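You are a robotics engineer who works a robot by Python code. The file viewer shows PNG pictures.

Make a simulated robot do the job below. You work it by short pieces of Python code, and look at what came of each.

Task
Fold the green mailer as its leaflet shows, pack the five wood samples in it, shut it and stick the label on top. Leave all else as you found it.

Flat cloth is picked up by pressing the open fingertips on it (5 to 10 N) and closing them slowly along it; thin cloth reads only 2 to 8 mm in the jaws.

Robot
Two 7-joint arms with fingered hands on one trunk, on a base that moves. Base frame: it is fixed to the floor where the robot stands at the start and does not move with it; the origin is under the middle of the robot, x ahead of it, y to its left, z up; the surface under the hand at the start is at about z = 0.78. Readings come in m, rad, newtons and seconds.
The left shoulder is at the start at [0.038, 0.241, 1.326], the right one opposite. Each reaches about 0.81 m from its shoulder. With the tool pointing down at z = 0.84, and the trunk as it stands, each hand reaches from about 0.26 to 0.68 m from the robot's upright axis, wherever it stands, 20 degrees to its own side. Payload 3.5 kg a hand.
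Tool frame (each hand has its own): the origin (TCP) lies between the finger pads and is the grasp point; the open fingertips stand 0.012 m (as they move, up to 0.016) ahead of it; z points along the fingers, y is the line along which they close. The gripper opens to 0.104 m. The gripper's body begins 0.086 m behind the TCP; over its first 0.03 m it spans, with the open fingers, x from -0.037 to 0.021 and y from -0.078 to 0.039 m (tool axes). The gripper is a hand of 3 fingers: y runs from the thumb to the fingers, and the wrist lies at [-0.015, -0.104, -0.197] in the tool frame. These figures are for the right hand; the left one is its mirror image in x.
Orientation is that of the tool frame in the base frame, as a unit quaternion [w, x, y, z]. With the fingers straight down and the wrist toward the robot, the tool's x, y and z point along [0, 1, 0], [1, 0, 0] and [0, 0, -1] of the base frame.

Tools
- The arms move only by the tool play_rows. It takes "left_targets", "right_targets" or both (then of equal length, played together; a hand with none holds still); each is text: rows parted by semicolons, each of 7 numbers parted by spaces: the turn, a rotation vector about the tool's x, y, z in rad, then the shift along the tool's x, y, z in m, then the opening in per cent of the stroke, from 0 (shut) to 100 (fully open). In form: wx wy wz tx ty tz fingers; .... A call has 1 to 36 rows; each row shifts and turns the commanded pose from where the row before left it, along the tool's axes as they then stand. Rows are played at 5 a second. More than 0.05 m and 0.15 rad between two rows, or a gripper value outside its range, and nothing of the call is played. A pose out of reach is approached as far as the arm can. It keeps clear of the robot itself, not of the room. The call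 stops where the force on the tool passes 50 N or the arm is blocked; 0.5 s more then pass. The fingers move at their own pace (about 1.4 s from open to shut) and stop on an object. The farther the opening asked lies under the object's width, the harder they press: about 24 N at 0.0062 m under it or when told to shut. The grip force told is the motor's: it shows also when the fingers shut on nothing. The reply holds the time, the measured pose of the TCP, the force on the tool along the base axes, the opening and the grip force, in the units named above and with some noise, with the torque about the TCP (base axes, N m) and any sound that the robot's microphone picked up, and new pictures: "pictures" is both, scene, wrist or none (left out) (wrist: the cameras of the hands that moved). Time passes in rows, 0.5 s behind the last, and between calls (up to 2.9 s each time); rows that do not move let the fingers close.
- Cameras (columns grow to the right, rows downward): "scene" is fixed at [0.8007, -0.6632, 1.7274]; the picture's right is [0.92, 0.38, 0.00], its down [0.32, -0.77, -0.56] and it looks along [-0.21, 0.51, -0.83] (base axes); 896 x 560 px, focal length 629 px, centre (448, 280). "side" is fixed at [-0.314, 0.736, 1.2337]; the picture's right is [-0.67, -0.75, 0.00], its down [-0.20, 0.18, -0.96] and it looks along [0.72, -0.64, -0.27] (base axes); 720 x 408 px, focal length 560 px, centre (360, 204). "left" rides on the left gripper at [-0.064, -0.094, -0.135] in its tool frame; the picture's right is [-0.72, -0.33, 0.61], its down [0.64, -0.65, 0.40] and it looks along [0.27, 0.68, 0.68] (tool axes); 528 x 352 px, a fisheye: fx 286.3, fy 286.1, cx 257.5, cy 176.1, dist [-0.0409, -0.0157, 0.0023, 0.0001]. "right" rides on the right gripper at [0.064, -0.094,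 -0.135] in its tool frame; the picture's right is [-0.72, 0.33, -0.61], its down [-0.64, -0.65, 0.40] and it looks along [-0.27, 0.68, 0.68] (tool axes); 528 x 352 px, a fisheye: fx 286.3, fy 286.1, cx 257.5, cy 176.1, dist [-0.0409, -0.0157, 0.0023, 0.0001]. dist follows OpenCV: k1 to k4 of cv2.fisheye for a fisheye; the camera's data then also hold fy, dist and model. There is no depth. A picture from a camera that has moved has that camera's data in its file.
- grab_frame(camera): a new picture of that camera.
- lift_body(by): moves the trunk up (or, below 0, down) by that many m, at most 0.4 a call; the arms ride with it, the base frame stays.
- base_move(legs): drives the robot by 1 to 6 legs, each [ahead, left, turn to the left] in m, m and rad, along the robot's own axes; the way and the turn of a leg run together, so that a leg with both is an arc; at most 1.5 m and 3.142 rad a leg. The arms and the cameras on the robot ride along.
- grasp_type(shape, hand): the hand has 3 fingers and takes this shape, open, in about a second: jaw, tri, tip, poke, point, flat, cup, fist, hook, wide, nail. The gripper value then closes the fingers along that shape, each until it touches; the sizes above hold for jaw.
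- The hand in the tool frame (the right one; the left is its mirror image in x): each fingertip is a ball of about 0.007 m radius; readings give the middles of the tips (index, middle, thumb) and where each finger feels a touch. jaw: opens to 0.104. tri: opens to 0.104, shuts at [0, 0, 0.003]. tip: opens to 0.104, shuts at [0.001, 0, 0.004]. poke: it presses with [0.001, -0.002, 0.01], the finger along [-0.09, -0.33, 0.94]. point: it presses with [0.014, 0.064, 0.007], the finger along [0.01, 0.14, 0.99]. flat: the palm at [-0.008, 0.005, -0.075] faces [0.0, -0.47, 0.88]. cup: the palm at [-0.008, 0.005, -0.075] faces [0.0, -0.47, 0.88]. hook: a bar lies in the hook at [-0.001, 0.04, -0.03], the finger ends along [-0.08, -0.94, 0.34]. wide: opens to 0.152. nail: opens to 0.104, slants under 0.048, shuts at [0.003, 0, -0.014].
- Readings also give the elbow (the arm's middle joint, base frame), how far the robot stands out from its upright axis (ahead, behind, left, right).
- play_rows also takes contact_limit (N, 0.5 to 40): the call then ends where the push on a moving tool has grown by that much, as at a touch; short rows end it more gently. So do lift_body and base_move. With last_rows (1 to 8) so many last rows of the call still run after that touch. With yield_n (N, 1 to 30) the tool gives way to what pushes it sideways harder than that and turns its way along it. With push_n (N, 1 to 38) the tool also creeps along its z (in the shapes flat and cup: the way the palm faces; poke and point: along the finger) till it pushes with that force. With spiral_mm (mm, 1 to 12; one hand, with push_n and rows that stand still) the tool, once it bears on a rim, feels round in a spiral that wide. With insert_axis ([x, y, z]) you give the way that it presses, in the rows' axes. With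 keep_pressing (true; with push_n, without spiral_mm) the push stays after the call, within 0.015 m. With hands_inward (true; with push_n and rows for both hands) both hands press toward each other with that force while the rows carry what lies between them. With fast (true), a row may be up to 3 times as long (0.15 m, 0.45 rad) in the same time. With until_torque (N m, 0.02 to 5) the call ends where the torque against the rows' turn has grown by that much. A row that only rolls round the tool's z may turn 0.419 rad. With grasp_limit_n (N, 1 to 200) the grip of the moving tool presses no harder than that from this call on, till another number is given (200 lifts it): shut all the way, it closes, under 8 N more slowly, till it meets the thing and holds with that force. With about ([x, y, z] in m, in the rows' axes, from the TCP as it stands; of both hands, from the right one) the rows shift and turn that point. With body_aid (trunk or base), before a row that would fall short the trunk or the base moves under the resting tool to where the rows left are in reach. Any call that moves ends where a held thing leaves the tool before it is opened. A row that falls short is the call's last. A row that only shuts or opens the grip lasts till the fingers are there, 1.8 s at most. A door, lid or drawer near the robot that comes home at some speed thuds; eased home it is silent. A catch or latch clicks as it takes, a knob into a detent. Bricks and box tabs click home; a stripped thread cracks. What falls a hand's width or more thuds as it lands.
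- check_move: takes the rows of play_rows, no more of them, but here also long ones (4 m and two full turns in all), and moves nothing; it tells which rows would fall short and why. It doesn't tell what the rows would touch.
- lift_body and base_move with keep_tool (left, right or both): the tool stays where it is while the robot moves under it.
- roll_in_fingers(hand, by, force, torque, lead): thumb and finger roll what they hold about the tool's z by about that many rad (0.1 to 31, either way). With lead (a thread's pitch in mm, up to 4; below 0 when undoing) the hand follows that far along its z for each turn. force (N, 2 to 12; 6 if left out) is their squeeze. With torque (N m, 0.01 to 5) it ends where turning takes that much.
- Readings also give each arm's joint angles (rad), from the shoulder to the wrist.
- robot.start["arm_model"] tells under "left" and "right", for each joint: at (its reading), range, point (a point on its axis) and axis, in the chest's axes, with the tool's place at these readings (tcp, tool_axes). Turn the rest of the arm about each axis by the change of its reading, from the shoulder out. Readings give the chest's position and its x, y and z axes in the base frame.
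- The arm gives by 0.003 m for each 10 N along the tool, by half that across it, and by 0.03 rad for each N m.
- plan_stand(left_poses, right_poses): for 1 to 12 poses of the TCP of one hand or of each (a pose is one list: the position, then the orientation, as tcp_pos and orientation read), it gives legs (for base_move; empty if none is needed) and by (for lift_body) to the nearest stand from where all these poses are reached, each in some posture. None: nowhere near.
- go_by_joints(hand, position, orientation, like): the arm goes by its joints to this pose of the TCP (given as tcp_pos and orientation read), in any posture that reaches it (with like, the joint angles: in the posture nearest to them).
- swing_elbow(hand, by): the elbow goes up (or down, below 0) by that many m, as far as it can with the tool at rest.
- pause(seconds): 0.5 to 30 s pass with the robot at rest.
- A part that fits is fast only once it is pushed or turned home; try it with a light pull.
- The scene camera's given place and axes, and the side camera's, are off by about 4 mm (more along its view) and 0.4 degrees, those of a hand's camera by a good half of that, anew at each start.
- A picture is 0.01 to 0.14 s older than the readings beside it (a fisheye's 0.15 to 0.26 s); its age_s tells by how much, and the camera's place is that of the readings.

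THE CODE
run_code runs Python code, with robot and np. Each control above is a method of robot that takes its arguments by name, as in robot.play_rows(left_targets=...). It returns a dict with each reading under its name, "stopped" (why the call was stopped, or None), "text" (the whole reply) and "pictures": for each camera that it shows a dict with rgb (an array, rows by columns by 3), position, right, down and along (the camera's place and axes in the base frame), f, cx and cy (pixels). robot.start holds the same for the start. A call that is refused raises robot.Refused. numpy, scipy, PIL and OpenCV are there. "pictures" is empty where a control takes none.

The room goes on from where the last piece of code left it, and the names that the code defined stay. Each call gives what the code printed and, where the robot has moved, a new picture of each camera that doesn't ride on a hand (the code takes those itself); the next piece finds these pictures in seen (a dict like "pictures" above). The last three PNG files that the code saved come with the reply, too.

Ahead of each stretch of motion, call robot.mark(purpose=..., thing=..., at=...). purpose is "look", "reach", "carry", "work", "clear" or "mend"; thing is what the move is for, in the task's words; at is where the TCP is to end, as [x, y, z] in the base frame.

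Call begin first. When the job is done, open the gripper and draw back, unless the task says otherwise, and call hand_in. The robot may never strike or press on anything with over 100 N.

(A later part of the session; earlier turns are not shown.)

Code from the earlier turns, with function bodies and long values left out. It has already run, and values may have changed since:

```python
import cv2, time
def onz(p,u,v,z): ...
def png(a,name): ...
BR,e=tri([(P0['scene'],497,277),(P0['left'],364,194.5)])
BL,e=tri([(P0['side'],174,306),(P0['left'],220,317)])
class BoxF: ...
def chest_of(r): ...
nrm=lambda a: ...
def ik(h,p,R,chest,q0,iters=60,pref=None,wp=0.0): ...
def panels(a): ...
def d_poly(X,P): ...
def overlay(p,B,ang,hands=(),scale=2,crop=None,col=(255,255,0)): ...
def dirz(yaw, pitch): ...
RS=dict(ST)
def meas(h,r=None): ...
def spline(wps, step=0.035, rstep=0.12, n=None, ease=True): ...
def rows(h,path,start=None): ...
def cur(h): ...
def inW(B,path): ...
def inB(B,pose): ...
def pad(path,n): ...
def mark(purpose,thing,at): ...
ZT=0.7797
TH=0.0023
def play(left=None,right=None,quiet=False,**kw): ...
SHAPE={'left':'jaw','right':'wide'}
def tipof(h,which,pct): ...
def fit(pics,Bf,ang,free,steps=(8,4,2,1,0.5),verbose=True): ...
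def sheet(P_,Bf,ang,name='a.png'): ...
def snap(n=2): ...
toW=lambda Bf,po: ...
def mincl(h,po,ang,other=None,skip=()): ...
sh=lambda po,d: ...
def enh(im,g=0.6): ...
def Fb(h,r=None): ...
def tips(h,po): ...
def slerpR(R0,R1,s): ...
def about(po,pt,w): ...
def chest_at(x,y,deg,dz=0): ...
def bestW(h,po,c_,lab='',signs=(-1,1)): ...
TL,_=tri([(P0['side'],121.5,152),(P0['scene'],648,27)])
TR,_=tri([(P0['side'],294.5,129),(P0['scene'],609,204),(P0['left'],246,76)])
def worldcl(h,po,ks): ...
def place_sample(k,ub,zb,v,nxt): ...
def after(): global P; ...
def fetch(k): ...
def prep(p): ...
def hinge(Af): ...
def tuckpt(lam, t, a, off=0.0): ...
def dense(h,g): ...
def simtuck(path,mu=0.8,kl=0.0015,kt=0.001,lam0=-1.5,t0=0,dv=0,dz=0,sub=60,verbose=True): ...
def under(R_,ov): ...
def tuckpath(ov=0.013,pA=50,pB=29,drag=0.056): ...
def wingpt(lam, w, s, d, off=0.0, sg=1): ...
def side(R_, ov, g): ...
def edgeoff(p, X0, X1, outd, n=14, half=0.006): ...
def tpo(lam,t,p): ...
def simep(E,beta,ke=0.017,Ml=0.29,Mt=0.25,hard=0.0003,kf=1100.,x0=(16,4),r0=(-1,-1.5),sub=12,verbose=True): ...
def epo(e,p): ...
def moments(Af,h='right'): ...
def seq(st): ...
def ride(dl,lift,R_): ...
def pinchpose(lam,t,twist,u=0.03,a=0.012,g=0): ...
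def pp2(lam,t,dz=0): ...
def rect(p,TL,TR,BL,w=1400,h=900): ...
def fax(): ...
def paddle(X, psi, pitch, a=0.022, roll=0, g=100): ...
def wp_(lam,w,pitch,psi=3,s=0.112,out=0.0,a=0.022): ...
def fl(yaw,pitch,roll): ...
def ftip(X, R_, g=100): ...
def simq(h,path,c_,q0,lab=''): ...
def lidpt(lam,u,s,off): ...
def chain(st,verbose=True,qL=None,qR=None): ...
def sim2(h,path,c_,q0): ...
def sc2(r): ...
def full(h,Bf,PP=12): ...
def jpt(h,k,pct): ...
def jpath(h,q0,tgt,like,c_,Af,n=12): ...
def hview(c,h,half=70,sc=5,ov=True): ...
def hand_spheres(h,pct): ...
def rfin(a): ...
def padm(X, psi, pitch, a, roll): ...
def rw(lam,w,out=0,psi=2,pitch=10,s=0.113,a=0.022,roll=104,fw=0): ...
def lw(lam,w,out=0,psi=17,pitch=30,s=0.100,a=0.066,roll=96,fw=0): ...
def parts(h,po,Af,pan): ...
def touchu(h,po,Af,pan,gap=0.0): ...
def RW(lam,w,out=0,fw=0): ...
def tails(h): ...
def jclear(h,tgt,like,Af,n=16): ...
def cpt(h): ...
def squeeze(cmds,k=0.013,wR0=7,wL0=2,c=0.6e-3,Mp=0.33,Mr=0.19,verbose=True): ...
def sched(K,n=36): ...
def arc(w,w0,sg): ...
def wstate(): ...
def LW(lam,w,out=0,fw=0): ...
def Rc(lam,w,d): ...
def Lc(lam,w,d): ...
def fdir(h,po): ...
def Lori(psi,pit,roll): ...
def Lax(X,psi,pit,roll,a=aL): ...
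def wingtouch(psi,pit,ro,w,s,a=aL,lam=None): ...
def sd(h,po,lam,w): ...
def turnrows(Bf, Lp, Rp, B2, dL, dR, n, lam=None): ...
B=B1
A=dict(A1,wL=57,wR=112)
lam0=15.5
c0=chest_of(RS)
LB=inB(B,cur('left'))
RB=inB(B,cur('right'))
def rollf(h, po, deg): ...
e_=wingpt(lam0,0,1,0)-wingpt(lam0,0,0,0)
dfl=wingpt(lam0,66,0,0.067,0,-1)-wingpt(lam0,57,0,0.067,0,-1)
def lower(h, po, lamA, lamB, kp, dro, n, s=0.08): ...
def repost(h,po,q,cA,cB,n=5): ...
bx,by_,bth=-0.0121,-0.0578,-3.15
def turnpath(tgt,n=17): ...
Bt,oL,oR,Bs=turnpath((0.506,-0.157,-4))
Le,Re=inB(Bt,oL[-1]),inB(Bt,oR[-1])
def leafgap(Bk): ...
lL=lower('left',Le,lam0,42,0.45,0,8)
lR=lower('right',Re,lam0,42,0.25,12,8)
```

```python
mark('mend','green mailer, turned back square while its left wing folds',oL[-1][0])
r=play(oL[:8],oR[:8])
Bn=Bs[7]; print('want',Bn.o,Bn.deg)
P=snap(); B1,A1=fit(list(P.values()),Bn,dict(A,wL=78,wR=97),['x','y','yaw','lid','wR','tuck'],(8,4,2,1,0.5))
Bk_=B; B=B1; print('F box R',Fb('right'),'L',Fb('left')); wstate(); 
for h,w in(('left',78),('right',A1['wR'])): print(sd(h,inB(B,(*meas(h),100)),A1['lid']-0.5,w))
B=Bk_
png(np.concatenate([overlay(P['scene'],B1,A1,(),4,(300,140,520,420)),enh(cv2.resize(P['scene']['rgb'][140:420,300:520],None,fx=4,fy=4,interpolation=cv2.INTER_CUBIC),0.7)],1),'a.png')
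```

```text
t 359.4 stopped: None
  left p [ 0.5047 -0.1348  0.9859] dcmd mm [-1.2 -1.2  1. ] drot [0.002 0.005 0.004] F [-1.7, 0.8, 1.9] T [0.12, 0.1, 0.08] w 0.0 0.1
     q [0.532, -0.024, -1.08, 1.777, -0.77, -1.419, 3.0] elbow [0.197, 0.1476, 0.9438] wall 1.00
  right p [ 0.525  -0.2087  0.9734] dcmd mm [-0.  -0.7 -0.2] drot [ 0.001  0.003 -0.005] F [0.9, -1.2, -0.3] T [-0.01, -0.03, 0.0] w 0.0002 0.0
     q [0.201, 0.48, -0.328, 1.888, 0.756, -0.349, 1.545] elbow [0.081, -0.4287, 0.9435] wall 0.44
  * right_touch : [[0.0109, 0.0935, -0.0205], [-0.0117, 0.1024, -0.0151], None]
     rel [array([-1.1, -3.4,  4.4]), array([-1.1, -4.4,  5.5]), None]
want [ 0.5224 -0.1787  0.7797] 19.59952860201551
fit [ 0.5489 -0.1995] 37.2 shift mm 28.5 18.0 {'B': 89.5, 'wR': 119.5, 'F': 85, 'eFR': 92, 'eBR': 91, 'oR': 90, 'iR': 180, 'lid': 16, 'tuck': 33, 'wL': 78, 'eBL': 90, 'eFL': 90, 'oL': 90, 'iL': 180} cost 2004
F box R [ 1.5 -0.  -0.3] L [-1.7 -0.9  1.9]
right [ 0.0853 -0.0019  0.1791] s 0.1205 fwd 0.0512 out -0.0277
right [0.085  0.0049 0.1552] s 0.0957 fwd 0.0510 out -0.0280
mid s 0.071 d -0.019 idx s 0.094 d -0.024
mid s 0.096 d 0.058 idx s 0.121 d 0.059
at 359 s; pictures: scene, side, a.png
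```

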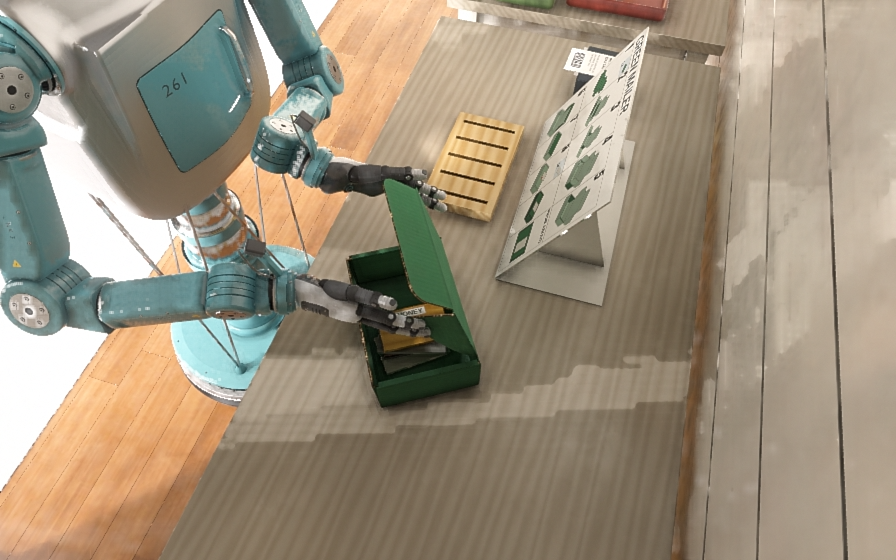

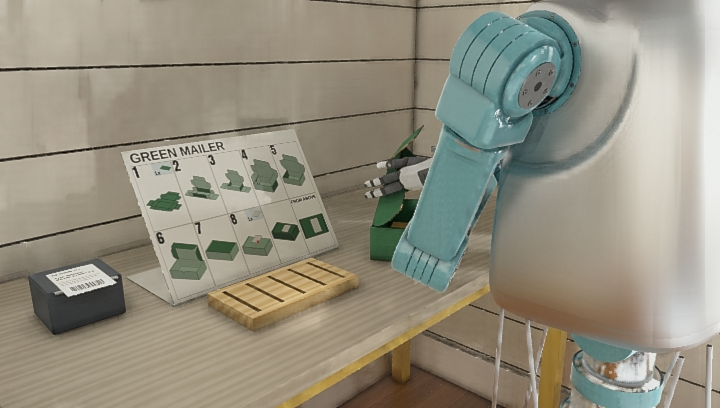

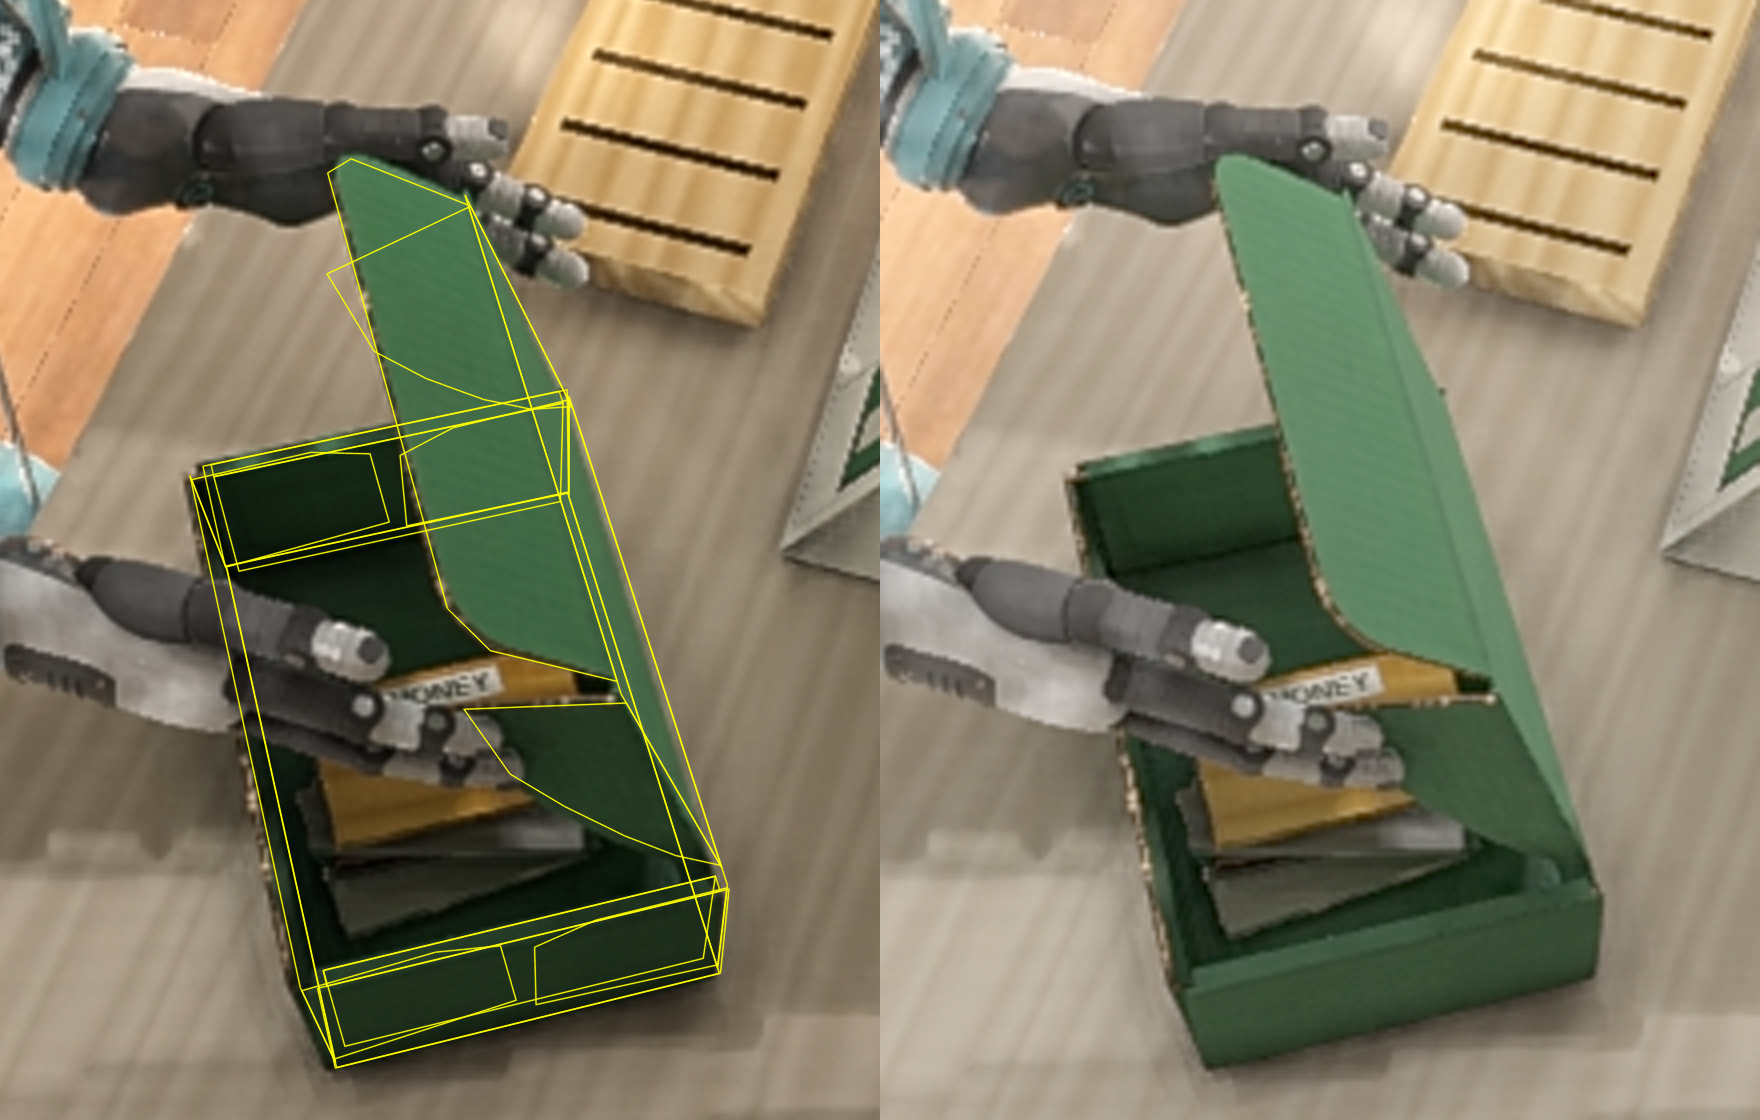

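```python
B=BoxF(0.548,-0.2,37.0,ZT); A=dict(A1,wL=42,wR=119,tuck=37); lam0=15.5; c0=chest_of(RS)
LB=inB(B,cur('left')); RB=inB(B,cur('right')); print(fdir('left',LB),fdir('right',RB))
for w in(35,42,50): print(w,parts('left',inB(B,(*meas('left'),100)),dict(A,wL=w),'wL'))
def fence(psi,gap=0.0,pit=25,ro=102): return touchu('right',padm([0.1245,-0.078,0.064],psi,pit,0.036,ro),A,'oR',gap)
for psi in(12,6,1):
    po=fence(psi); print(psi,parts('right',po,A,'oR'),'|',mincl('right',po,dict(A,wR=92),skip=('oR','bR','iR','eFR')),tips('right',po)[1])
def pushsim(rho,phi,deg):
    # box path when pushed at its front right corner, the force phi degrees forward of the wall's normal
    o=B.o[:2].copy(); th=B.deg; out=[]; F=np.array([-np.cos(np.radians(phi)),-np.sin(np.radians(phi))]); r_=np.array([0.124-0.015,-0.08]); om=(r_[0]*F[1]-r_[1]*F[0])/rho**2
    while th>deg:
        b=BoxF(o[0],o[1],th,ZT); ds=np.radians(0.5)/-om; o=o+(b.u[:2]*F[0]+b.v[:2]*F[1])*ds; th-=0.5; out.append(BoxF(o[0],o[1],th,ZT))
    return out
for rho in(0.1,0.14):
    for phi in(10,20): b=pushsim(rho,phi,10)[-1]; print(rho,phi,b.o[:2],'corner',b.W([0.124,-0.08,0])[:2],'leaflet %.3f'%leafgap(b),'left corners',b.W([-0.124,0.08,0])[:2],b.W([-0.124,-0.08,0])[:2])
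print(np.array([onz(P['scene'],u,v,0.802) for u,v in[(427,194),(489,209)]]))
```

```text
(np.float64(27.3), np.float64(20.9)) (np.float64(19.4), np.float64(9.3))
35 mid1 -11 mid2 0 mid3 10 idx 0 th 14 palm 1
42 mid1 -6 mid2 5 mid3 12 idx 6 th 16 palm -2
50 mid1 3 mid2 9 mid3 14 idx 12 th 19 palm 1
12 mid1 0 mid2 3 mid3 9 idx 5 th 27 palm 22 | mid1-F 1 mid3-eBR 31 mid3-table 31 [ 0.146  -0.024   0.0381]
6 mid1 0 mid2 2 mid3 5 idx 4 th 25 palm 22 | mid1-F 2 mid3-eBR 25 mid3-table 31 [ 0.1401 -0.0221  0.0381]
1 mid1 -0 mid2 1 mid3 2 idx 2 th 25 palm 22 | mid1-F 2 mid3-eBR 21 mid3-floor 31 [ 0.1351 -0.0209  0.0381]
0.1 10 [ 0.5215 -0.1603] corner [ 0.4642 -0.2963] leaflet 0.052 left corners [ 0.5787 -0.0243] [ 0.4211 -0.052 ]
0.1 20 [ 0.5193 -0.17  ] corner [ 0.462 -0.306] leaflet 0.056 left corners [ 0.5765 -0.034 ] [ 0.419  -0.0618]
0.14 10 [ 0.496  -0.1221] corner [ 0.4387 -0.2581] leaflet 0.071 left corners [0.5532 0.0139] [ 0.3957 -0.0139]
0.14 20 [ 0.4917 -0.1412] corner [ 0.4345 -0.2772] leaflet 0.078 left corners [ 0.549  -0.0052] [ 0.3914 -0.033 ]
[[0.4553 0.071  0.802 ]
 [0.5789 0.0815 0.802 ]]
at 359 s; pictures: none, as the robot has not moved
```

```python
Bp=pushsim(0.135,15,9); Bt=Bp[-1]; print(Bt.o,Bt.deg)
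Af=dict(A,wR=95,wL=38)
R1=(RB[0]+[0.05,0.0,-0.005],slerpR(RB[1],fence(10)[1],0.3),100); R2=sh(fence(10),[0.028,0,0.025]); R3=fence(10,0.003)
wR_=[toW(B,x) for x in(RB,R1,R2,R3)]+[toW(Bp[i],sh(fence(10-8*(i+1)/len(Bp)),[-0.001,0,0])) for i in np.linspace(6,len(Bp)-1,6).astype(int)]
pr=spline(wR_,step=0.022,rstep=0.08); print(len(pr))
for po in pr[:8]: print(mincl('right',inB(B,po),Af))
qR=simq('right',pr,c0,RS['right_joint angles'])
def LW(lam,w,out=0,fw=0,s=0.105,a=0.074):
    psi=np.interp(w,[40,80,120],[9,10,18]); pit=np.interp(w,[40,120],[22,26])
    return sh(wingtouch(psi,pit,96,w,s,a,lam),[-out,-fw,0])
L1=sh(LB,[-0.035,0.005,0.008]); Lt=toW(Bt,LW(lam0,38,0.03))
pl=spline([toW(B,LB),toW(B,L1),Lt],n=12)
for po in pl[:12:2]: print('L',mincl('left',inB(B,po),Af),'|',mincl('left',inB(Bt,po),Af),worldcl('left',po,[]))
qL=simq('left',pl,c0,RS['left_joint angles'])
fold=inW(Bt,spline([LW(lam0,38,0.03)]+[LW(lam0,w) for w in(38,60,80,100,120)]))
simq('left',fold,c0,qL)
for w in(38,60,80,100,120): po=LW(lam0,w); print(w,parts('left',po,dict(A,wL=w),'wL'),sd('left',po,lam0,w),mincl('left',po,dict(Af,wL=w),inB(Bt,pr[-1]),skip=('wL',)))
n=len(pr); print(robot.check_move(left_targets=rows('left',pad(pl,n)+fold),right_targets=rows('right',pad(pr,n+len(fold))))['text'].split('\n')[0])
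```

```text
[ 0.4962 -0.1344  0.7797] 9.0
17
mid3-wR -4 idx3-lid 42 th3-tuck 43
idx2-wR -5 idx3-lid 40 th3-tuck 42
idx2-wR 7 th3-tuck 44 idx3-lid 44
idx2-wR 19 th3-tuck 51 idx3-lid 53
idx2-wR 32 mid3-bR 51 mid3-oR 51
mid3-bR 41 mid3-oR 41 th3-wR 43
mid1-bR 34 mid1-oR 34 mid1-F 38
mid1-oR 29 mid1-bR 29 mid1-F 31
    n 17 err 0.000 marg 0.46 body 0.05 wall 0.35 dq 0.50 |q6| 0.23 [-0.18  0.22 -0.23  2.05  0.24 -0.53  1.74] elb z 0.92
L mid1-wL -2 mid3-lid 24 th3-tuck 38 | idx3-lid -7 th3-tuck 5 idx3-wL 15 mid3-leaflet 151
L mid1-wL 16 mid3-lid 42 th3-tuck 56 | idx3-lid -2 idx3-wL -0 th3-tuck 5 mid3-leaflet 160
L mid1-wL 41 mid3-lid 65 th3-tuck 79 | idx3-wL -8 idx3-lid 12 th3-tuck 16 mid3-leaflet 166
L mid1-wL 70 mid3-lid 91 th3-tuck 105 | mid2-wL -9 mid3-lid 35 th2-tuck 37 mid3-leaflet 171
L th1-wL 93 mid3-lid 114 mid3-oL 126 | mid2-wL 5 idx3-lid 57 th2-tuck 58 mid3-leaflet 174
L th1-wL 109 mid3-lid 131 mid3-oL 138 | mid2-wL 22 idx3-lid 74 th2-tuck 75 mid3-leaflet 174
    n 12 err 0.000 marg 0.01 body 0.01 wall 1.01 dq 0.07 |q6| 1.32 [ 0.41  0.53 -1.02  2.32 -0.49 -1.32  2.79] elb z 0.96
    n 5 err 0.000 marg 0.23 body 0.01 wall 1.10 dq 0.10 |q6| 1.34 [ 0.51  0.33 -1.1   2.21 -0.38 -1.34  2.67] elb z 0.95
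38 mid1 11 mid2 0 mid3 0 idx 2 th 29 palm 53 mid s 0.090 d 0.058 idx s 0.114 d 0.054 idx3-lid 51 th3-tuck 53 mid3-bL 85
60 mid1 11 mid2 0 mid3 0 idx 1 th 27 palm 53 mid s 0.089 d 0.051 idx s 0.113 d 0.046 idx3-lid 41 th3-tuck 42 mid3-bL 72
80 mid1 11 mid2 0 mid3 0 idx 0 th 26 palm 53 mid s 0.089 d 0.047 idx s 0.113 d 0.041 th3-tuck 33 idx3-lid 34 mid3-bL 65
100 mid1 18 mid2 8 mid3 2 idx 0 th 26 palm 57 mid s 0.089 d 0.044 idx s 0.112 d 0.038 th3-tuck 28 idx3-lid 30 mid3-iL 64
120 mid1 31 mid2 16 mid3 4 idx 0 th 25 palm 66 mid s 0.088 d 0.036 idx s 0.112 d 0.030 th3-tuck 21 idx3-lid 22 mid3-iL 66
every row is in reach
at 359 s; pictures: scene, side
```

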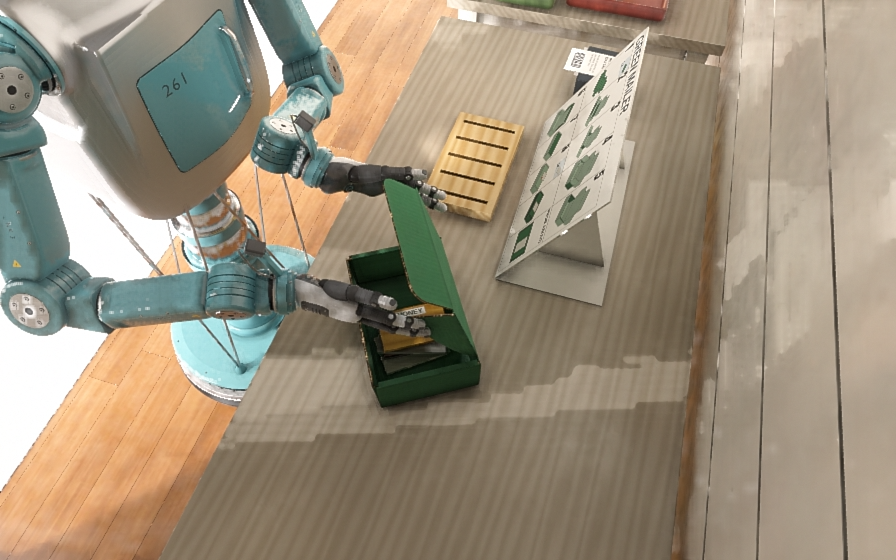

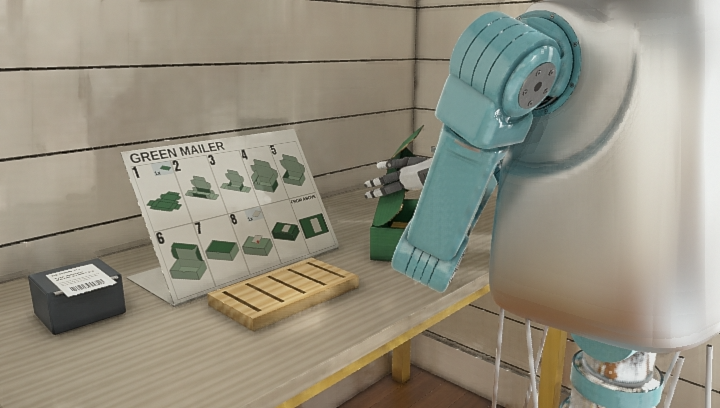

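```python
pr=spline(wR_[:4],n=12)+spline(wR_[3:],n=11)
pl=spline([toW(B,LB),toW(B,L1),Lt],n=13)
simq('right',pr,c0,RS['right_joint angles'])
mark('mend','green mailer, pushed back square',pr[-1][0])
r=play(pl,pr)
P=snap(); B1,A1=fit(list(P.values()),Bt,dict(A,wL=38,wR=92),['x','y','yaw','lid','wR','wL','tuck'],(16,8,4,2,1,0.5))
sheet(P,B1,A1)
```

```text
n 23 err 0.000 marg 0.46 body 0.05 wall 0.35 dq 0.30 |q6| 0.21 [-0.18  0.21 -0.22  2.05  0.25 -0.54  1.73] elb z 0.92
t 364.5 stopped: None
  left p [ 0.4483 -0.016   0.9798] dcmd mm [-1.2 -0.5 -0.2] drot [ 0.001 -0.001 -0.002] F [0.0, 0.7, 0.7] T [-0.01, 0.01, 0.0] w 0.0 0.0
     q [0.255, 0.428, -0.866, 2.325, -0.51, -1.241, 2.62] elbow [0.1264, 0.2857, 0.9374] wall 1.15
  right p [ 0.4411 -0.1944  0.8718] dcmd mm [-0.2  0.3  1. ] drot [0.001 0.003 0.003] F [0.8, -0.2, -0.6] T [-0.01, -0.04, -0.02] w 0.0002 0.0
     q [-0.178, 0.225, -0.223, 2.054, 0.255, -0.539, 1.738] elbow [-0.0259, -0.3557, 0.9199] wall 0.52
  * right_touch : [None, [-0.012, 0.0678, -0.0451], None]
     rel [None, array([ -0.6, -38.3, -24.8]), None]
fit [ 0.5084 -0.1309] 12.5 shift mm -1.5 12.5 {'B': 89.5, 'wR': 67.5, 'F': 85, 'eFR': 92, 'eBR': 91, 'oR': 90, 'iR': 180, 'lid': 14, 'tuck': 32, 'wL': 33, 'eBL': 90, 'eFL': 90, 'oL': 90, 'iL': 180} cost 7216
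at 365 s; pictures: scene, side, a.png
```

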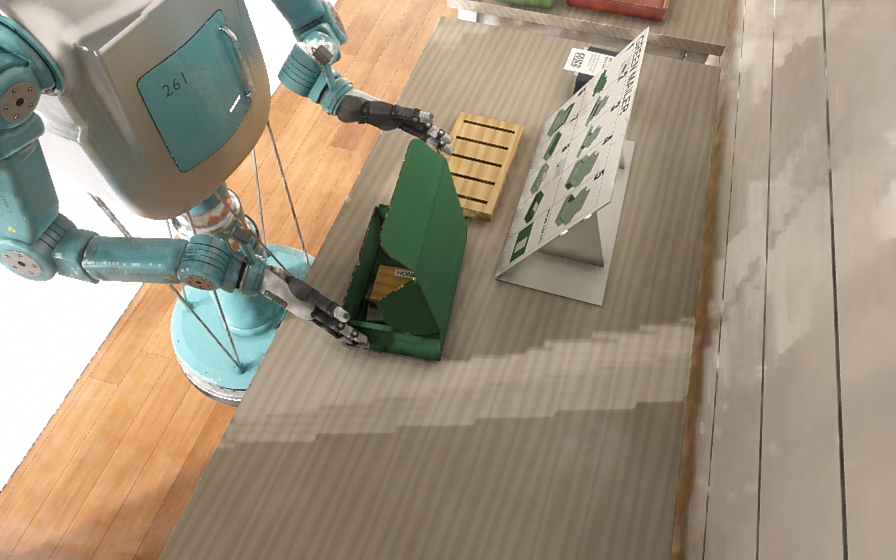

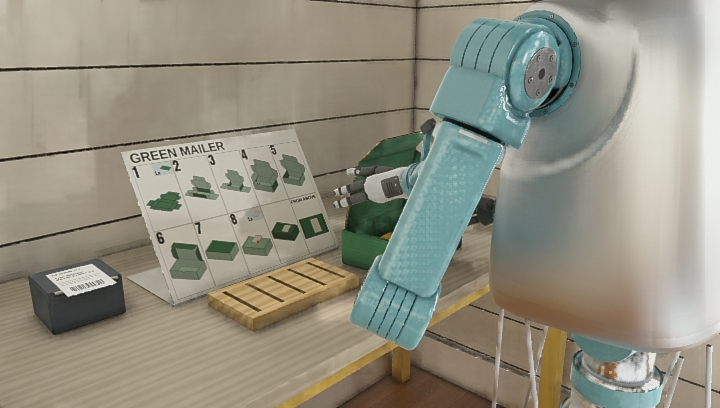

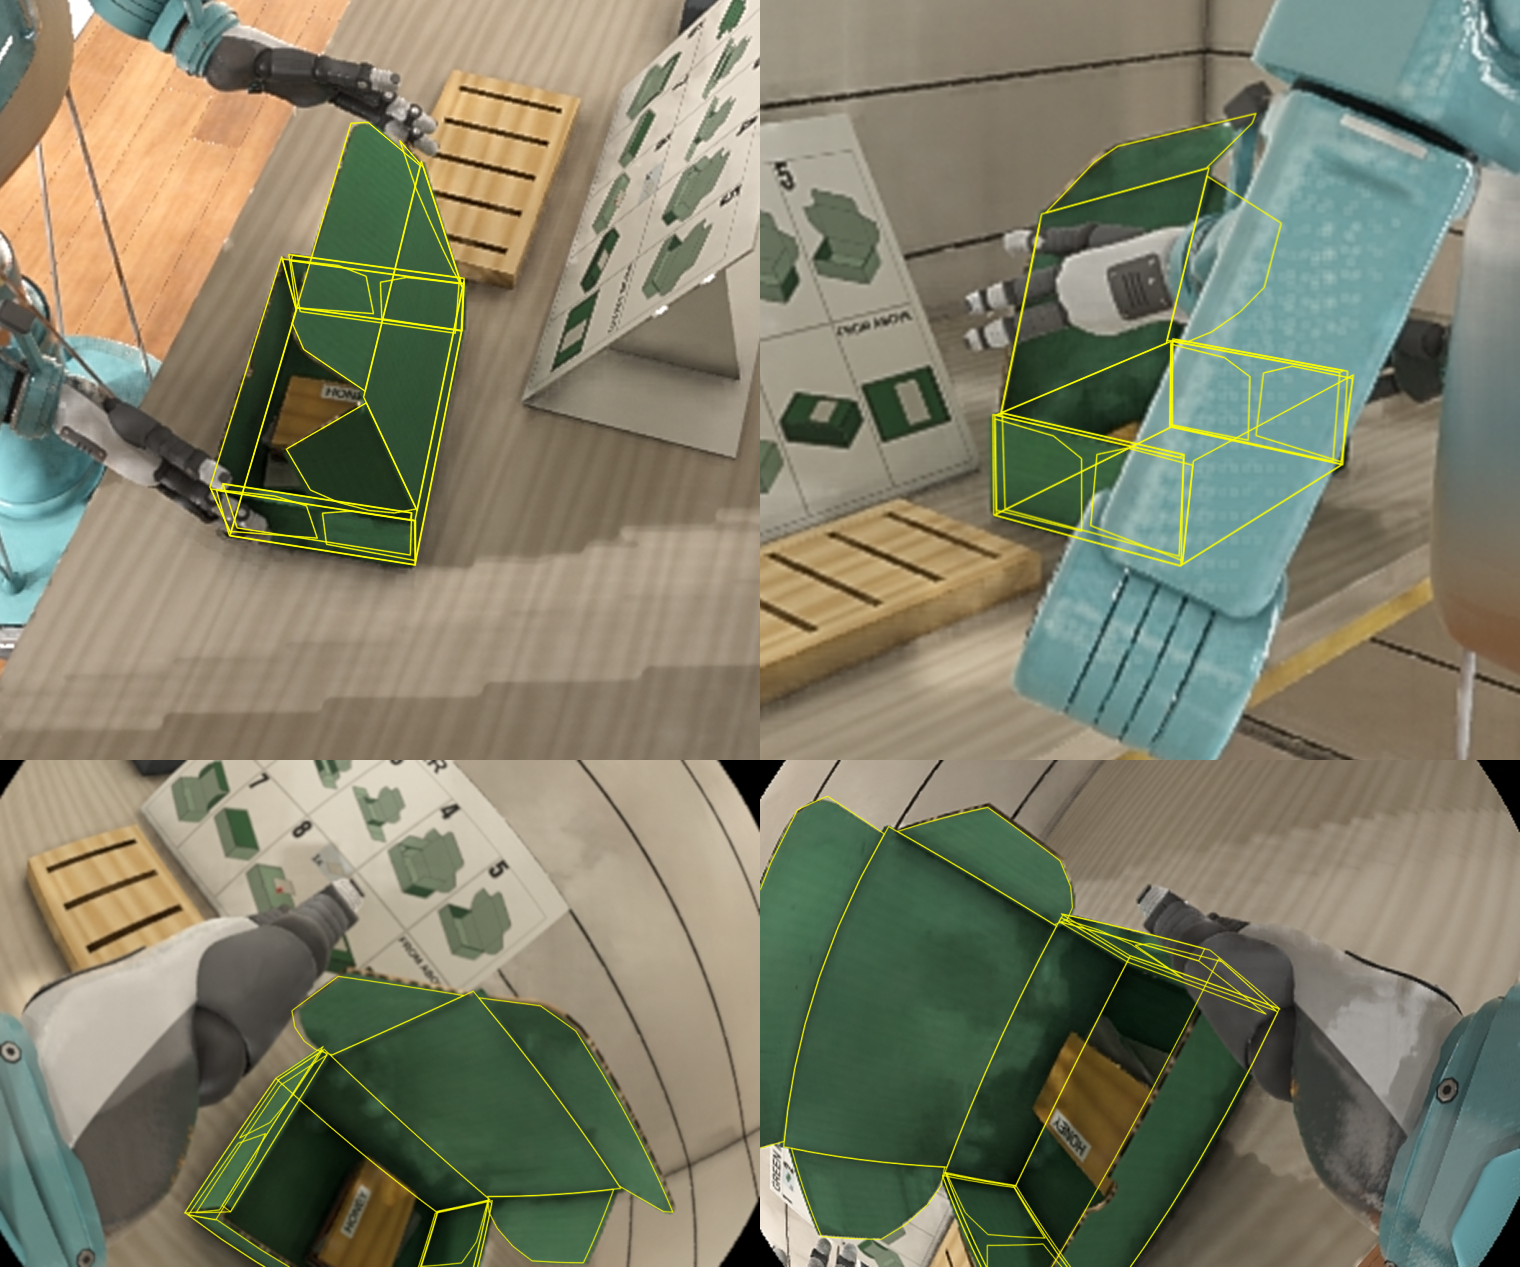

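```python
B,A=fit(list(P.values()),B1,A1,['x','y','yaw','B','lid','wR','wL','tuck'],(2,1,0.5)); H0=hinge(A)[0]; lam0=A['lid']+A['B']-90; c0=chest_of(RS); print(H0,lam0)
LB=inB(B,cur('left')); RB=inB(B,cur('right')); print(fdir('left',LB),fdir('right',RB),parts('right',inB(B,(*meas('right'),100)),A,'oR'),cpt('right'))
def wingtouch(psi,pit,ro,w,s,a,lam):
    nw=np.array([-np.cos(np.radians(psi)),np.sin(np.radians(psi)),0]); po=Lax(wingpt(lam,w,s,0.066,0.0,-1)+rfin(a)*nw,psi,pit,ro,a)
    return touchu('left',po,dict(A,lid=lam+90-A['B'],wL=w),'wL')
def LW(lam,w,out=0,fw=0,s=0.103,a=0.074):
    x=lam-lam0; return sh(wingtouch(np.interp(w,[35,90,120],[7,1,5]),24-0.2*x,97+0.15*x,w,s,a,lam),[-out,-fw,0])
w0=A['wL']; Lk=[LB,LW(lam0,w0,0.003)]+[LW(lam0,w,-0.002) for w in(45,60,75,90,103,114)]
pl=spline(Lk,step=0.014,rstep=0.06)+spline([Lk[-1],LW(lam0,91,-0.001)],n=4); print(len(pl))
for w in(45,75,91,114): po=LW(lam0,w); print(w,parts('left',po,dict(A,wL=w),'wL'),sd('left',po,lam0,w),mincl('left',po,dict(A,wL=w),RB,skip=('wL',)))
for lam in(30,40,46): po=LW(lam,91); Af=dict(A,lid=lam+0.5,wL=91,tuck=48); print(lam,parts('left',po,Af,'wL'),sd('left',po,lam,91),mincl('left',po,Af,skip=('wL',)))
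q=simq('left',inW(B,pl),c0,RS['left_joint angles']); low=spline([pl[-1],LW(30,91),LW(44,91)],n=6); simq('left',inW(B,low),c0,q)
print(robot.check_move(left_targets=rows('left',inW(B,pl+low)))['text'].split('\n')[0])
```

```text
fit [ 0.5084 -0.1309] 12.5 shift mm 0.0 0.0 {'B': 90.0, 'wR': 67.5, 'F': 85, 'eFR': 92, 'eBR': 91, 'oR': 90, 'iR': 180, 'lid': 13.2, 'tuck': 32, 'wL': 33.5, 'eBL': 90, 'eFL': 90, 'oL': 90, 'iL': 180} cost 7204
[0.079  0.0766] 13.25
(np.float64(12.5), np.float64(22.0)) (np.float64(5.5), np.float64(25.0)) mid1 -1 mid2 -3 mid3 -1 idx -1 th 25 palm 39 [array([ 0.1225, -0.0813,  0.0585])]
14
45 mid1 11 mid2 0 mid3 0 idx 1 th 27 palm 52 mid s 0.088 d 0.056 idx s 0.112 d 0.053 idx3-lid 49 th3-tuck 52 mid3-bL 81
75 mid1 11 mid2 0 mid3 0 idx 0 th 25 palm 52 mid s 0.088 d 0.049 idx s 0.112 d 0.044 idx3-lid 38 th3-tuck 40 mid3-bL 68
91 mid1 11 mid2 1 mid3 1 idx 0 th 25 palm 52 mid s 0.088 d 0.046 idx s 0.112 d 0.041 idx3-lid 34 th3-tuck 36 mid3-bL 66
114 mid1 20 mid2 10 mid3 2 idx 0 th 25 palm 56 mid s 0.088 d 0.039 idx s 0.112 d 0.034 idx3-lid 27 th3-tuck 30 mid3-bL 68
30 mid1 7 mid2 -0 mid3 -0 idx 0 th 17 palm 48 mid s 0.084 d 0.050 idx s 0.106 d 0.039 th2-tuck 14 idx3-lid 31 mid3-bL 38
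40 mid1 5 mid2 -0 mid3 -0 idx 0 th 12 palm 47 mid s 0.082 d 0.053 idx s 0.102 d 0.039 th2-tuck 8 mid3-bL 19 mid3-oL 19
46 mid1 3 mid2 -0 mid3 -0 idx 1 th 8 palm 46 mid s 0.081 d 0.054 idx s 0.100 d 0.039 th2-tuck 4 mid3-bL 7 mid3-oL 7
    n 14 err 0.000 marg 0.22 body -0.02 wall 1.01 dq 0.06 |q6| 1.27 [ 0.34  0.   -1.    2.   -0.81 -1.45  2.69] elb z 0.92
    n 6 err 0.000 marg 0.01 body -0.06 wall 1.02 dq 0.10 |q6| 1.24 [ 0.16  0.02 -1.04  1.85 -1.12 -1.24  2.99] elb z 0.91
every row is in reach
at 365 s; pictures: scene, side
```

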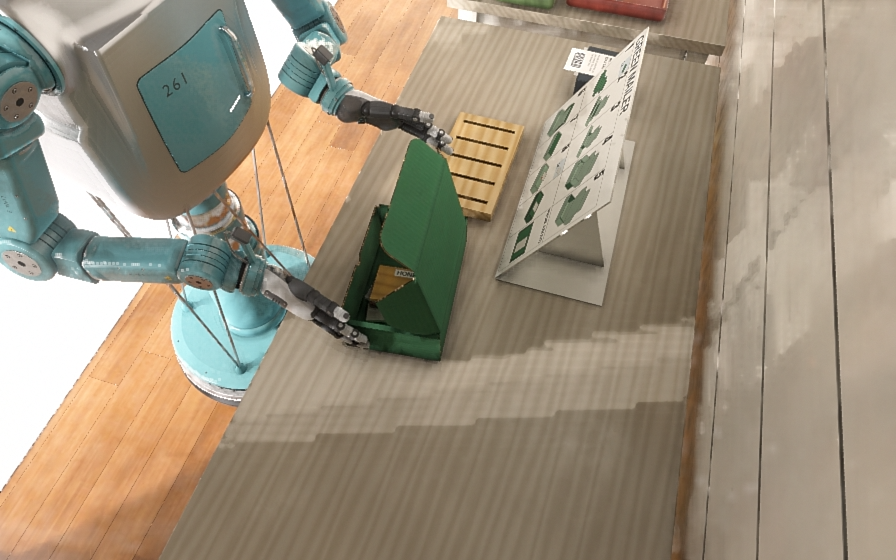

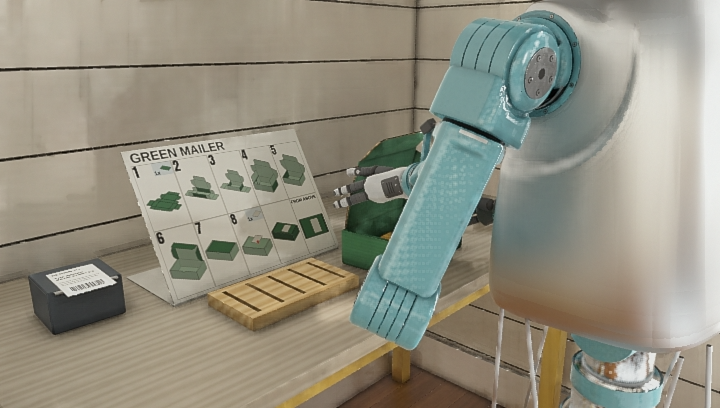

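```python
def LW(lam,w,out=0,fw=0,s=0.104,a=0.078):
    x=lam-lam0; return sh(wingtouch(np.interp(w,[35,90,120],[7,1,5]),24-0.2*x,97+0.15*x,w,s,a,lam),[-out,-fw,0])
Lk=[LB,LW(lam0,w0,0.003)]+[LW(lam0,w,-0.002) for w in(45,60,75,90,103,114)]
pl=spline(Lk,step=0.014,rstep=0.06)+spline([Lk[-1],LW(lam0,91,-0.001)],n=4)
mark('work','left wing of the mailer lid',B.W(pl[-1][0]))
r=play(inW(B,pad(pl,len(pl)+2)))
P=snap(); B1,A1=fit(list(P.values()),B,dict(A,wL=90),['x','y','yaw','lid','wR','wL','tuck'],(8,4,2,1,0.5))
B=B1; A=A1; print('F box R',Fb('right'),'L',Fb('left')); wstate()
sheet(P,B1,A1)
```

```text
t 368.3 stopped: None
  left p [ 0.4593 -0.1043  0.9788] dcmd mm [-1.2 -0.5 -0.9] drot [ 0.005 -0.002  0.   ] F [-0.3, 1.0, -0.3] T [0.07, 0.03, 0.08] w 0.0 0.1
     q [0.328, -0.012, -0.998, 2.004, -0.826, -1.45, 2.667] elbow [0.1381, 0.1543, 0.9227] wall 1.01
  right p [ 0.441  -0.1943  0.8719] dcmd mm [-0.3  0.4  1.1] drot [0.    0.003 0.006] F [-0.1, -1.3, -1.2] T [-0.03, -0.02, -0.03] w 0.0002 0.1
     q [-0.176, 0.227, -0.223, 2.056, 0.255, -0.539, 1.738] elbow [-0.0259, -0.3557, 0.9199] wall 0.52
  * left_mean force : [0.43, 0.85, 0.2]
  * left_touch : [[-0.0101, 0.0838, -0.0271], [0.011, 0.0973, -0.0191], None]
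     rel [array([  1.4, -12.7,  -2.2]), array([ 0. , -9.7,  0.3]), None]
  * right_mean force : [-0.27, -1.11, 0.15]
  * right_touch : [None, [-0.0111, 0.0668, -0.0471], None]
     rel [None, array([  0.2, -39.1, -28.2]), None]
fit [ 0.5132 -0.1344] 9.1 shift mm 4.5 4.0 {'B': 90.0, 'wR': 68.5, 'F': 85, 'eFR': 92, 'eBR': 91, 'oR': 90, 'iR': 180, 'lid': 13.2, 'tuck': 32.5, 'wL': 90, 'eBL': 90, 'eFL': 90, 'oL': 90, 'iL': 180} cost 2051
F box R [ 1.1 -0.4  0.2] L [-0.8  0.6  0.2]
right [ 0.1237 -0.0797  0.0601] s 0.0203 fwd 0.1582 out 0.0107
left [-0.1175 -0.0122  0.1828] s 0.1242 fwd 0.0644 out 0.0045
left [-0.1186 -0.0068  0.157 ] s 0.0979 fwd 0.0651 out 0.0056
at 368 s; pictures: scene, side, a.png
```

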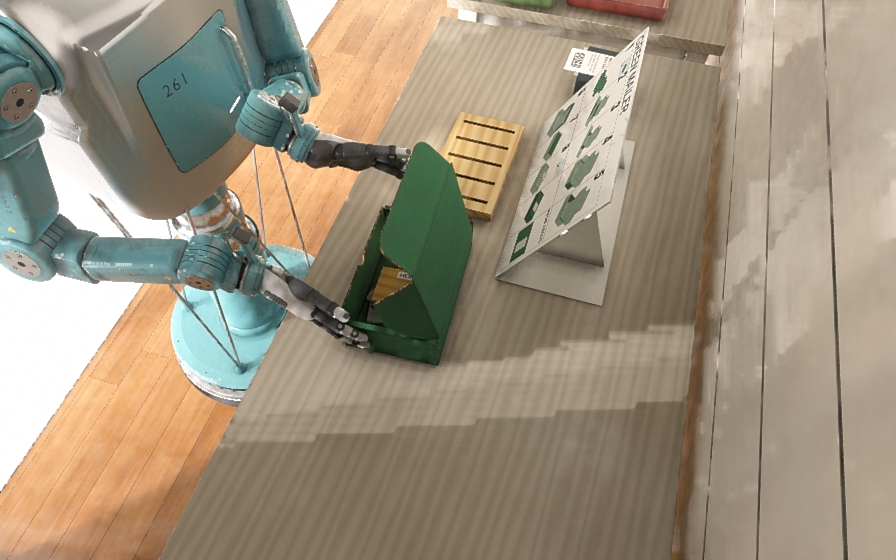

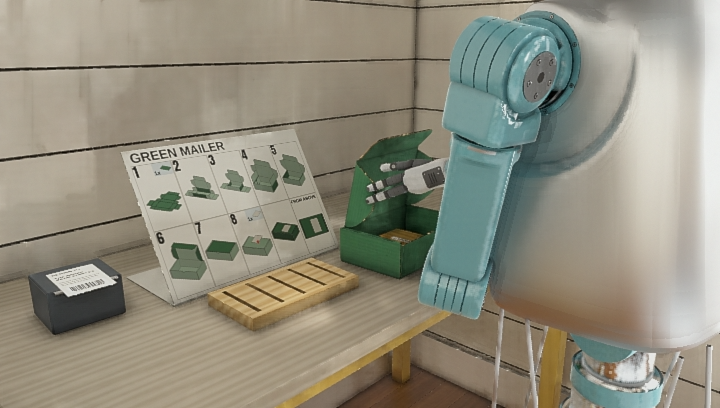

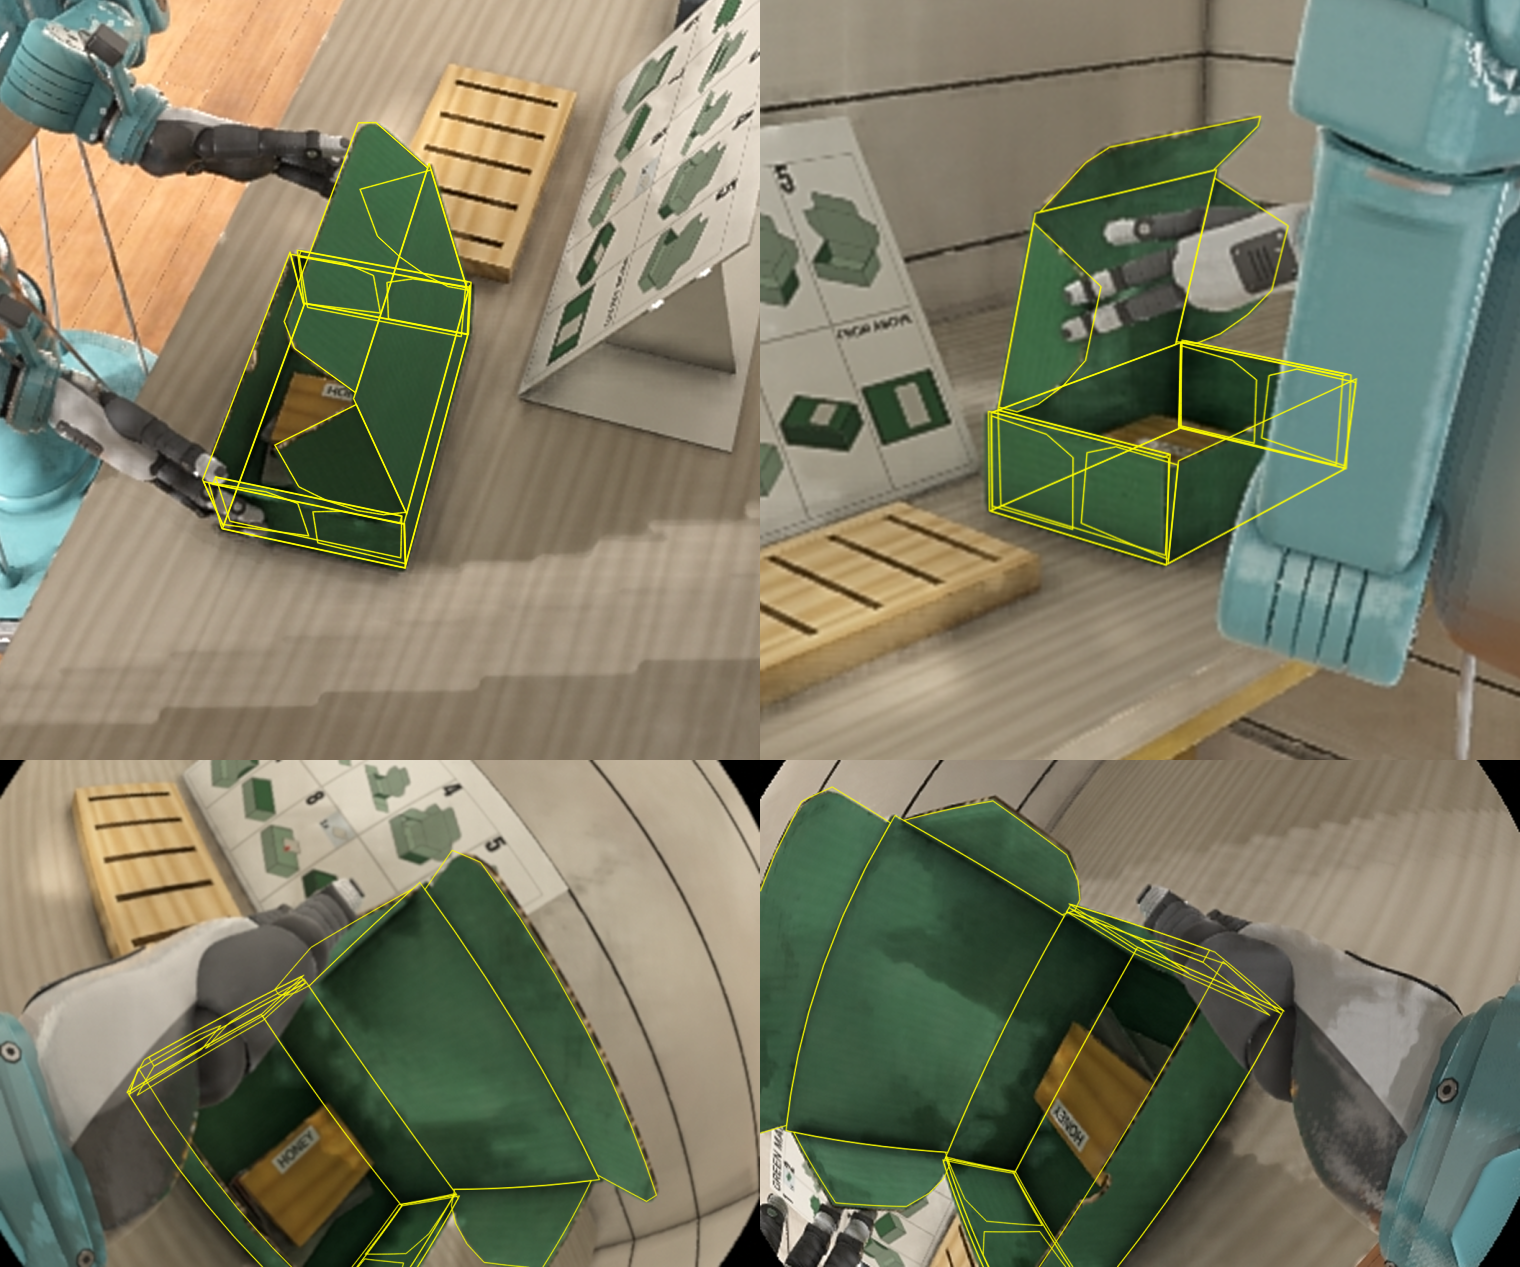

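```python
H0=hinge(A)[0]; lam0=A['lid']+A['B']-90; A['wL']=87; c0=chest_of(RS); RB=inB(B,cur('right')); LB=inB(B,cur('left'))
SHAPE['right']='wide'
def Aof(lam,t,wR=92,wL=91): return dict(A,lid=lam+90-A['B'],tuck=t,wR=wR,wL=wL)
def clamp(lam,t,w,yaw,uf=0.06,a=0.04,sd_=(0.098,0.048),gap=0.0):
    T=wingpt(lam,w,sd_[0],sd_[1],0.0012+0.009); Fc=np.r_[uf,tuckpt(lam,t,a,0.0012+0.007+gap)]; D=Fc-T
    gs=np.linspace(30,100,141); g=gs[np.argmin([abs(np.linalg.norm(tipof('right','fing',x)-tipof('right','th',x))-np.linalg.norm(D)) for x in gs])]
    dl=nrm(tipof('right','fing',g)-tipof('right','th',g)); y=nrm(D); hz=dirz(yaw,0); z=nrm(hz-np.array([0,0,1.])*(hz@y)/y[2]); Rw=np.stack([np.cross(y,z),y,z],1)
    zl=nrm(np.array([0,0,1.])-dl*dl[2]); R_=Rw@np.stack([np.cross(dl,zl),dl,zl],1).T
    return touchu('right',(T-R_@tipof('right','th',g),R_,float(g)),Aof(lam,t,w),'wR') if False else (T-R_@tipof('right','th',g),R_,float(g))
def partsg(h,po,Af,pan):
    N,C,r=hand_spheres(h,po[2]); X=po[0]+C@po[1].T; d=d_poly(X,panels(Af)[pan])-r-TH/2; N=np.array(N)
    return ' '.join('%s %.0f'%(n,1e3*d[np.char.startswith(N,n)].min()) for n in('mid1','mid2','mid3','idx1','idx2','idx3','th2','th3','palm'))
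for yaw in(-55,-70):
  for lam,t in[(lam0,33),(35,44),(50,44)]:
    po=clamp(lam,t,92,yaw); Af=Aof(lam,t); print(yaw,lam,'g',po[2],'pitch %.0f'%np.degrees(-np.arcsin(po[1][2,2])),'wrist',(po[0]+po[1]@[-0.015,-0.104,-0.197]).round(3))
    print('   tuck:',partsg('right',po,Af,'tuck'),'| wing:',partsg('right',po,Af,'wR').split('idx3')[1],'|',mincl('right',po,Af,skip=('tuck','wR')))
    bestW('right',toW(B,po),c0,'   ')
SHAPE['right']='flat'
```

```text
-55 13.25 g 68.5 pitch 29 wrist [ 0.295 -0.08   0.222]
   tuck: mid1 4 mid2 6 mid3 7 idx1 2 idx2 -5 idx3 -8 th2 69 th3 67 palm 34 | wing:  64 th2 13 th3 2 palm 73 | mid3-lid 30 th3-bR 74 th3-iR 74
    -1 [ 0.7  0.5 -0.4  1.2  2.3 -1.2 -1.7] m0.58 b0.19 | +1 [ 1.   0.8 -1.1  1.2 -0.1  1.   1. ] m1.00 b0.24
-55 35 g 65.5 pitch 20 wrist [ 0.306 -0.098  0.167]
   tuck: mid1 15 mid2 11 mid3 6 idx1 -9 idx2 -10 idx3 -8 th2 65 th3 67 palm 34 | wing:  63 th2 16 th3 2 palm 72 | mid3-lid 29 th3-bR 43 th3-iR 43
    -1 [ 0.6  0.5 -0.3  1.1  2.4 -1.5 -2.2] m0.51 b0.18 | +1 [ 0.8  0.7 -1.   1.1 -0.3  1.3  0.7] m0.66 b0.23
-55 50 g 65.5 pitch 14 wrist [ 0.31  -0.104  0.128]
   tuck: mid1 18 mid2 12 mid3 6 idx1 -8 idx2 -8 idx3 -7 th2 64 th3 67 palm 34 | wing:  62 th2 17 th3 2 palm 70 | th3-bR 16 th3-oR 16 th3-iR 17
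    -1 [ 0.7  0.5 -0.5  0.9  2.5 -1.6 -2.6] m0.37 b0.18 | +1 [ 1.   0.7 -1.3  0.9 -0.   1.5  0.2] m0.49 b0.23
-70 13.25 g 68.5 pitch 31 wrist [ 0.31  -0.038  0.227]
   tuck: mid1 12 mid2 10 mid3 6 idx1 -6 idx2 -8 idx3 -9 th2 65 th3 66 palm 33 | wing:  62 th2 16 th3 2 palm 70 | mid3-lid 29 th3-bR 74 th3-iR 74
    -1 [ 0.9  0.4 -0.4  0.9  2.3 -1.5 -1.7] m0.52 b0.19 | +1 [ 1.1  0.6 -1.2  0.9 -0.2  1.3  1.2] m0.68 b0.23
-70 35 g 65.5 pitch 27 wrist [ 0.315 -0.049  0.189]
   tuck: mid1 23 mid2 14 mid3 5 idx1 -2 idx2 -4 idx3 -5 th2 61 th3 65 palm 36 | wing:  61 th2 19 th3 2 palm 63 | mid3-lid 27 th3-bR 42 th3-iR 42
    -1 [ 0.9  0.5 -0.8  0.8  2.5 -1.7 -2.2] m0.33 b0.20 | +1 [ 1.2  0.6 -1.5  0.8 -0.   1.6  0.7] m0.42 b0.23
-70 50 g 65.5 pitch 26 wrist [ 0.315 -0.052  0.167]
   tuck: mid1 26 mid2 15 mid3 5 idx1 2 idx2 -2 idx3 -4 th2 59 th3 64 palm 38 | wing:  60 th2 20 th3 2 palm 58 | th3-bR 16 th3-iR 16 th3-oR 16
    -1 [ 1.   0.5 -1.   0.7  2.6 -1.8 -2.5] m0.23 b0.20 | +1 [ 1.2  0.6 -1.7  0.7 -0.   1.7  0.4] m0.29 b0.22
at 368 s; pictures: none, as the robot has not moved
```

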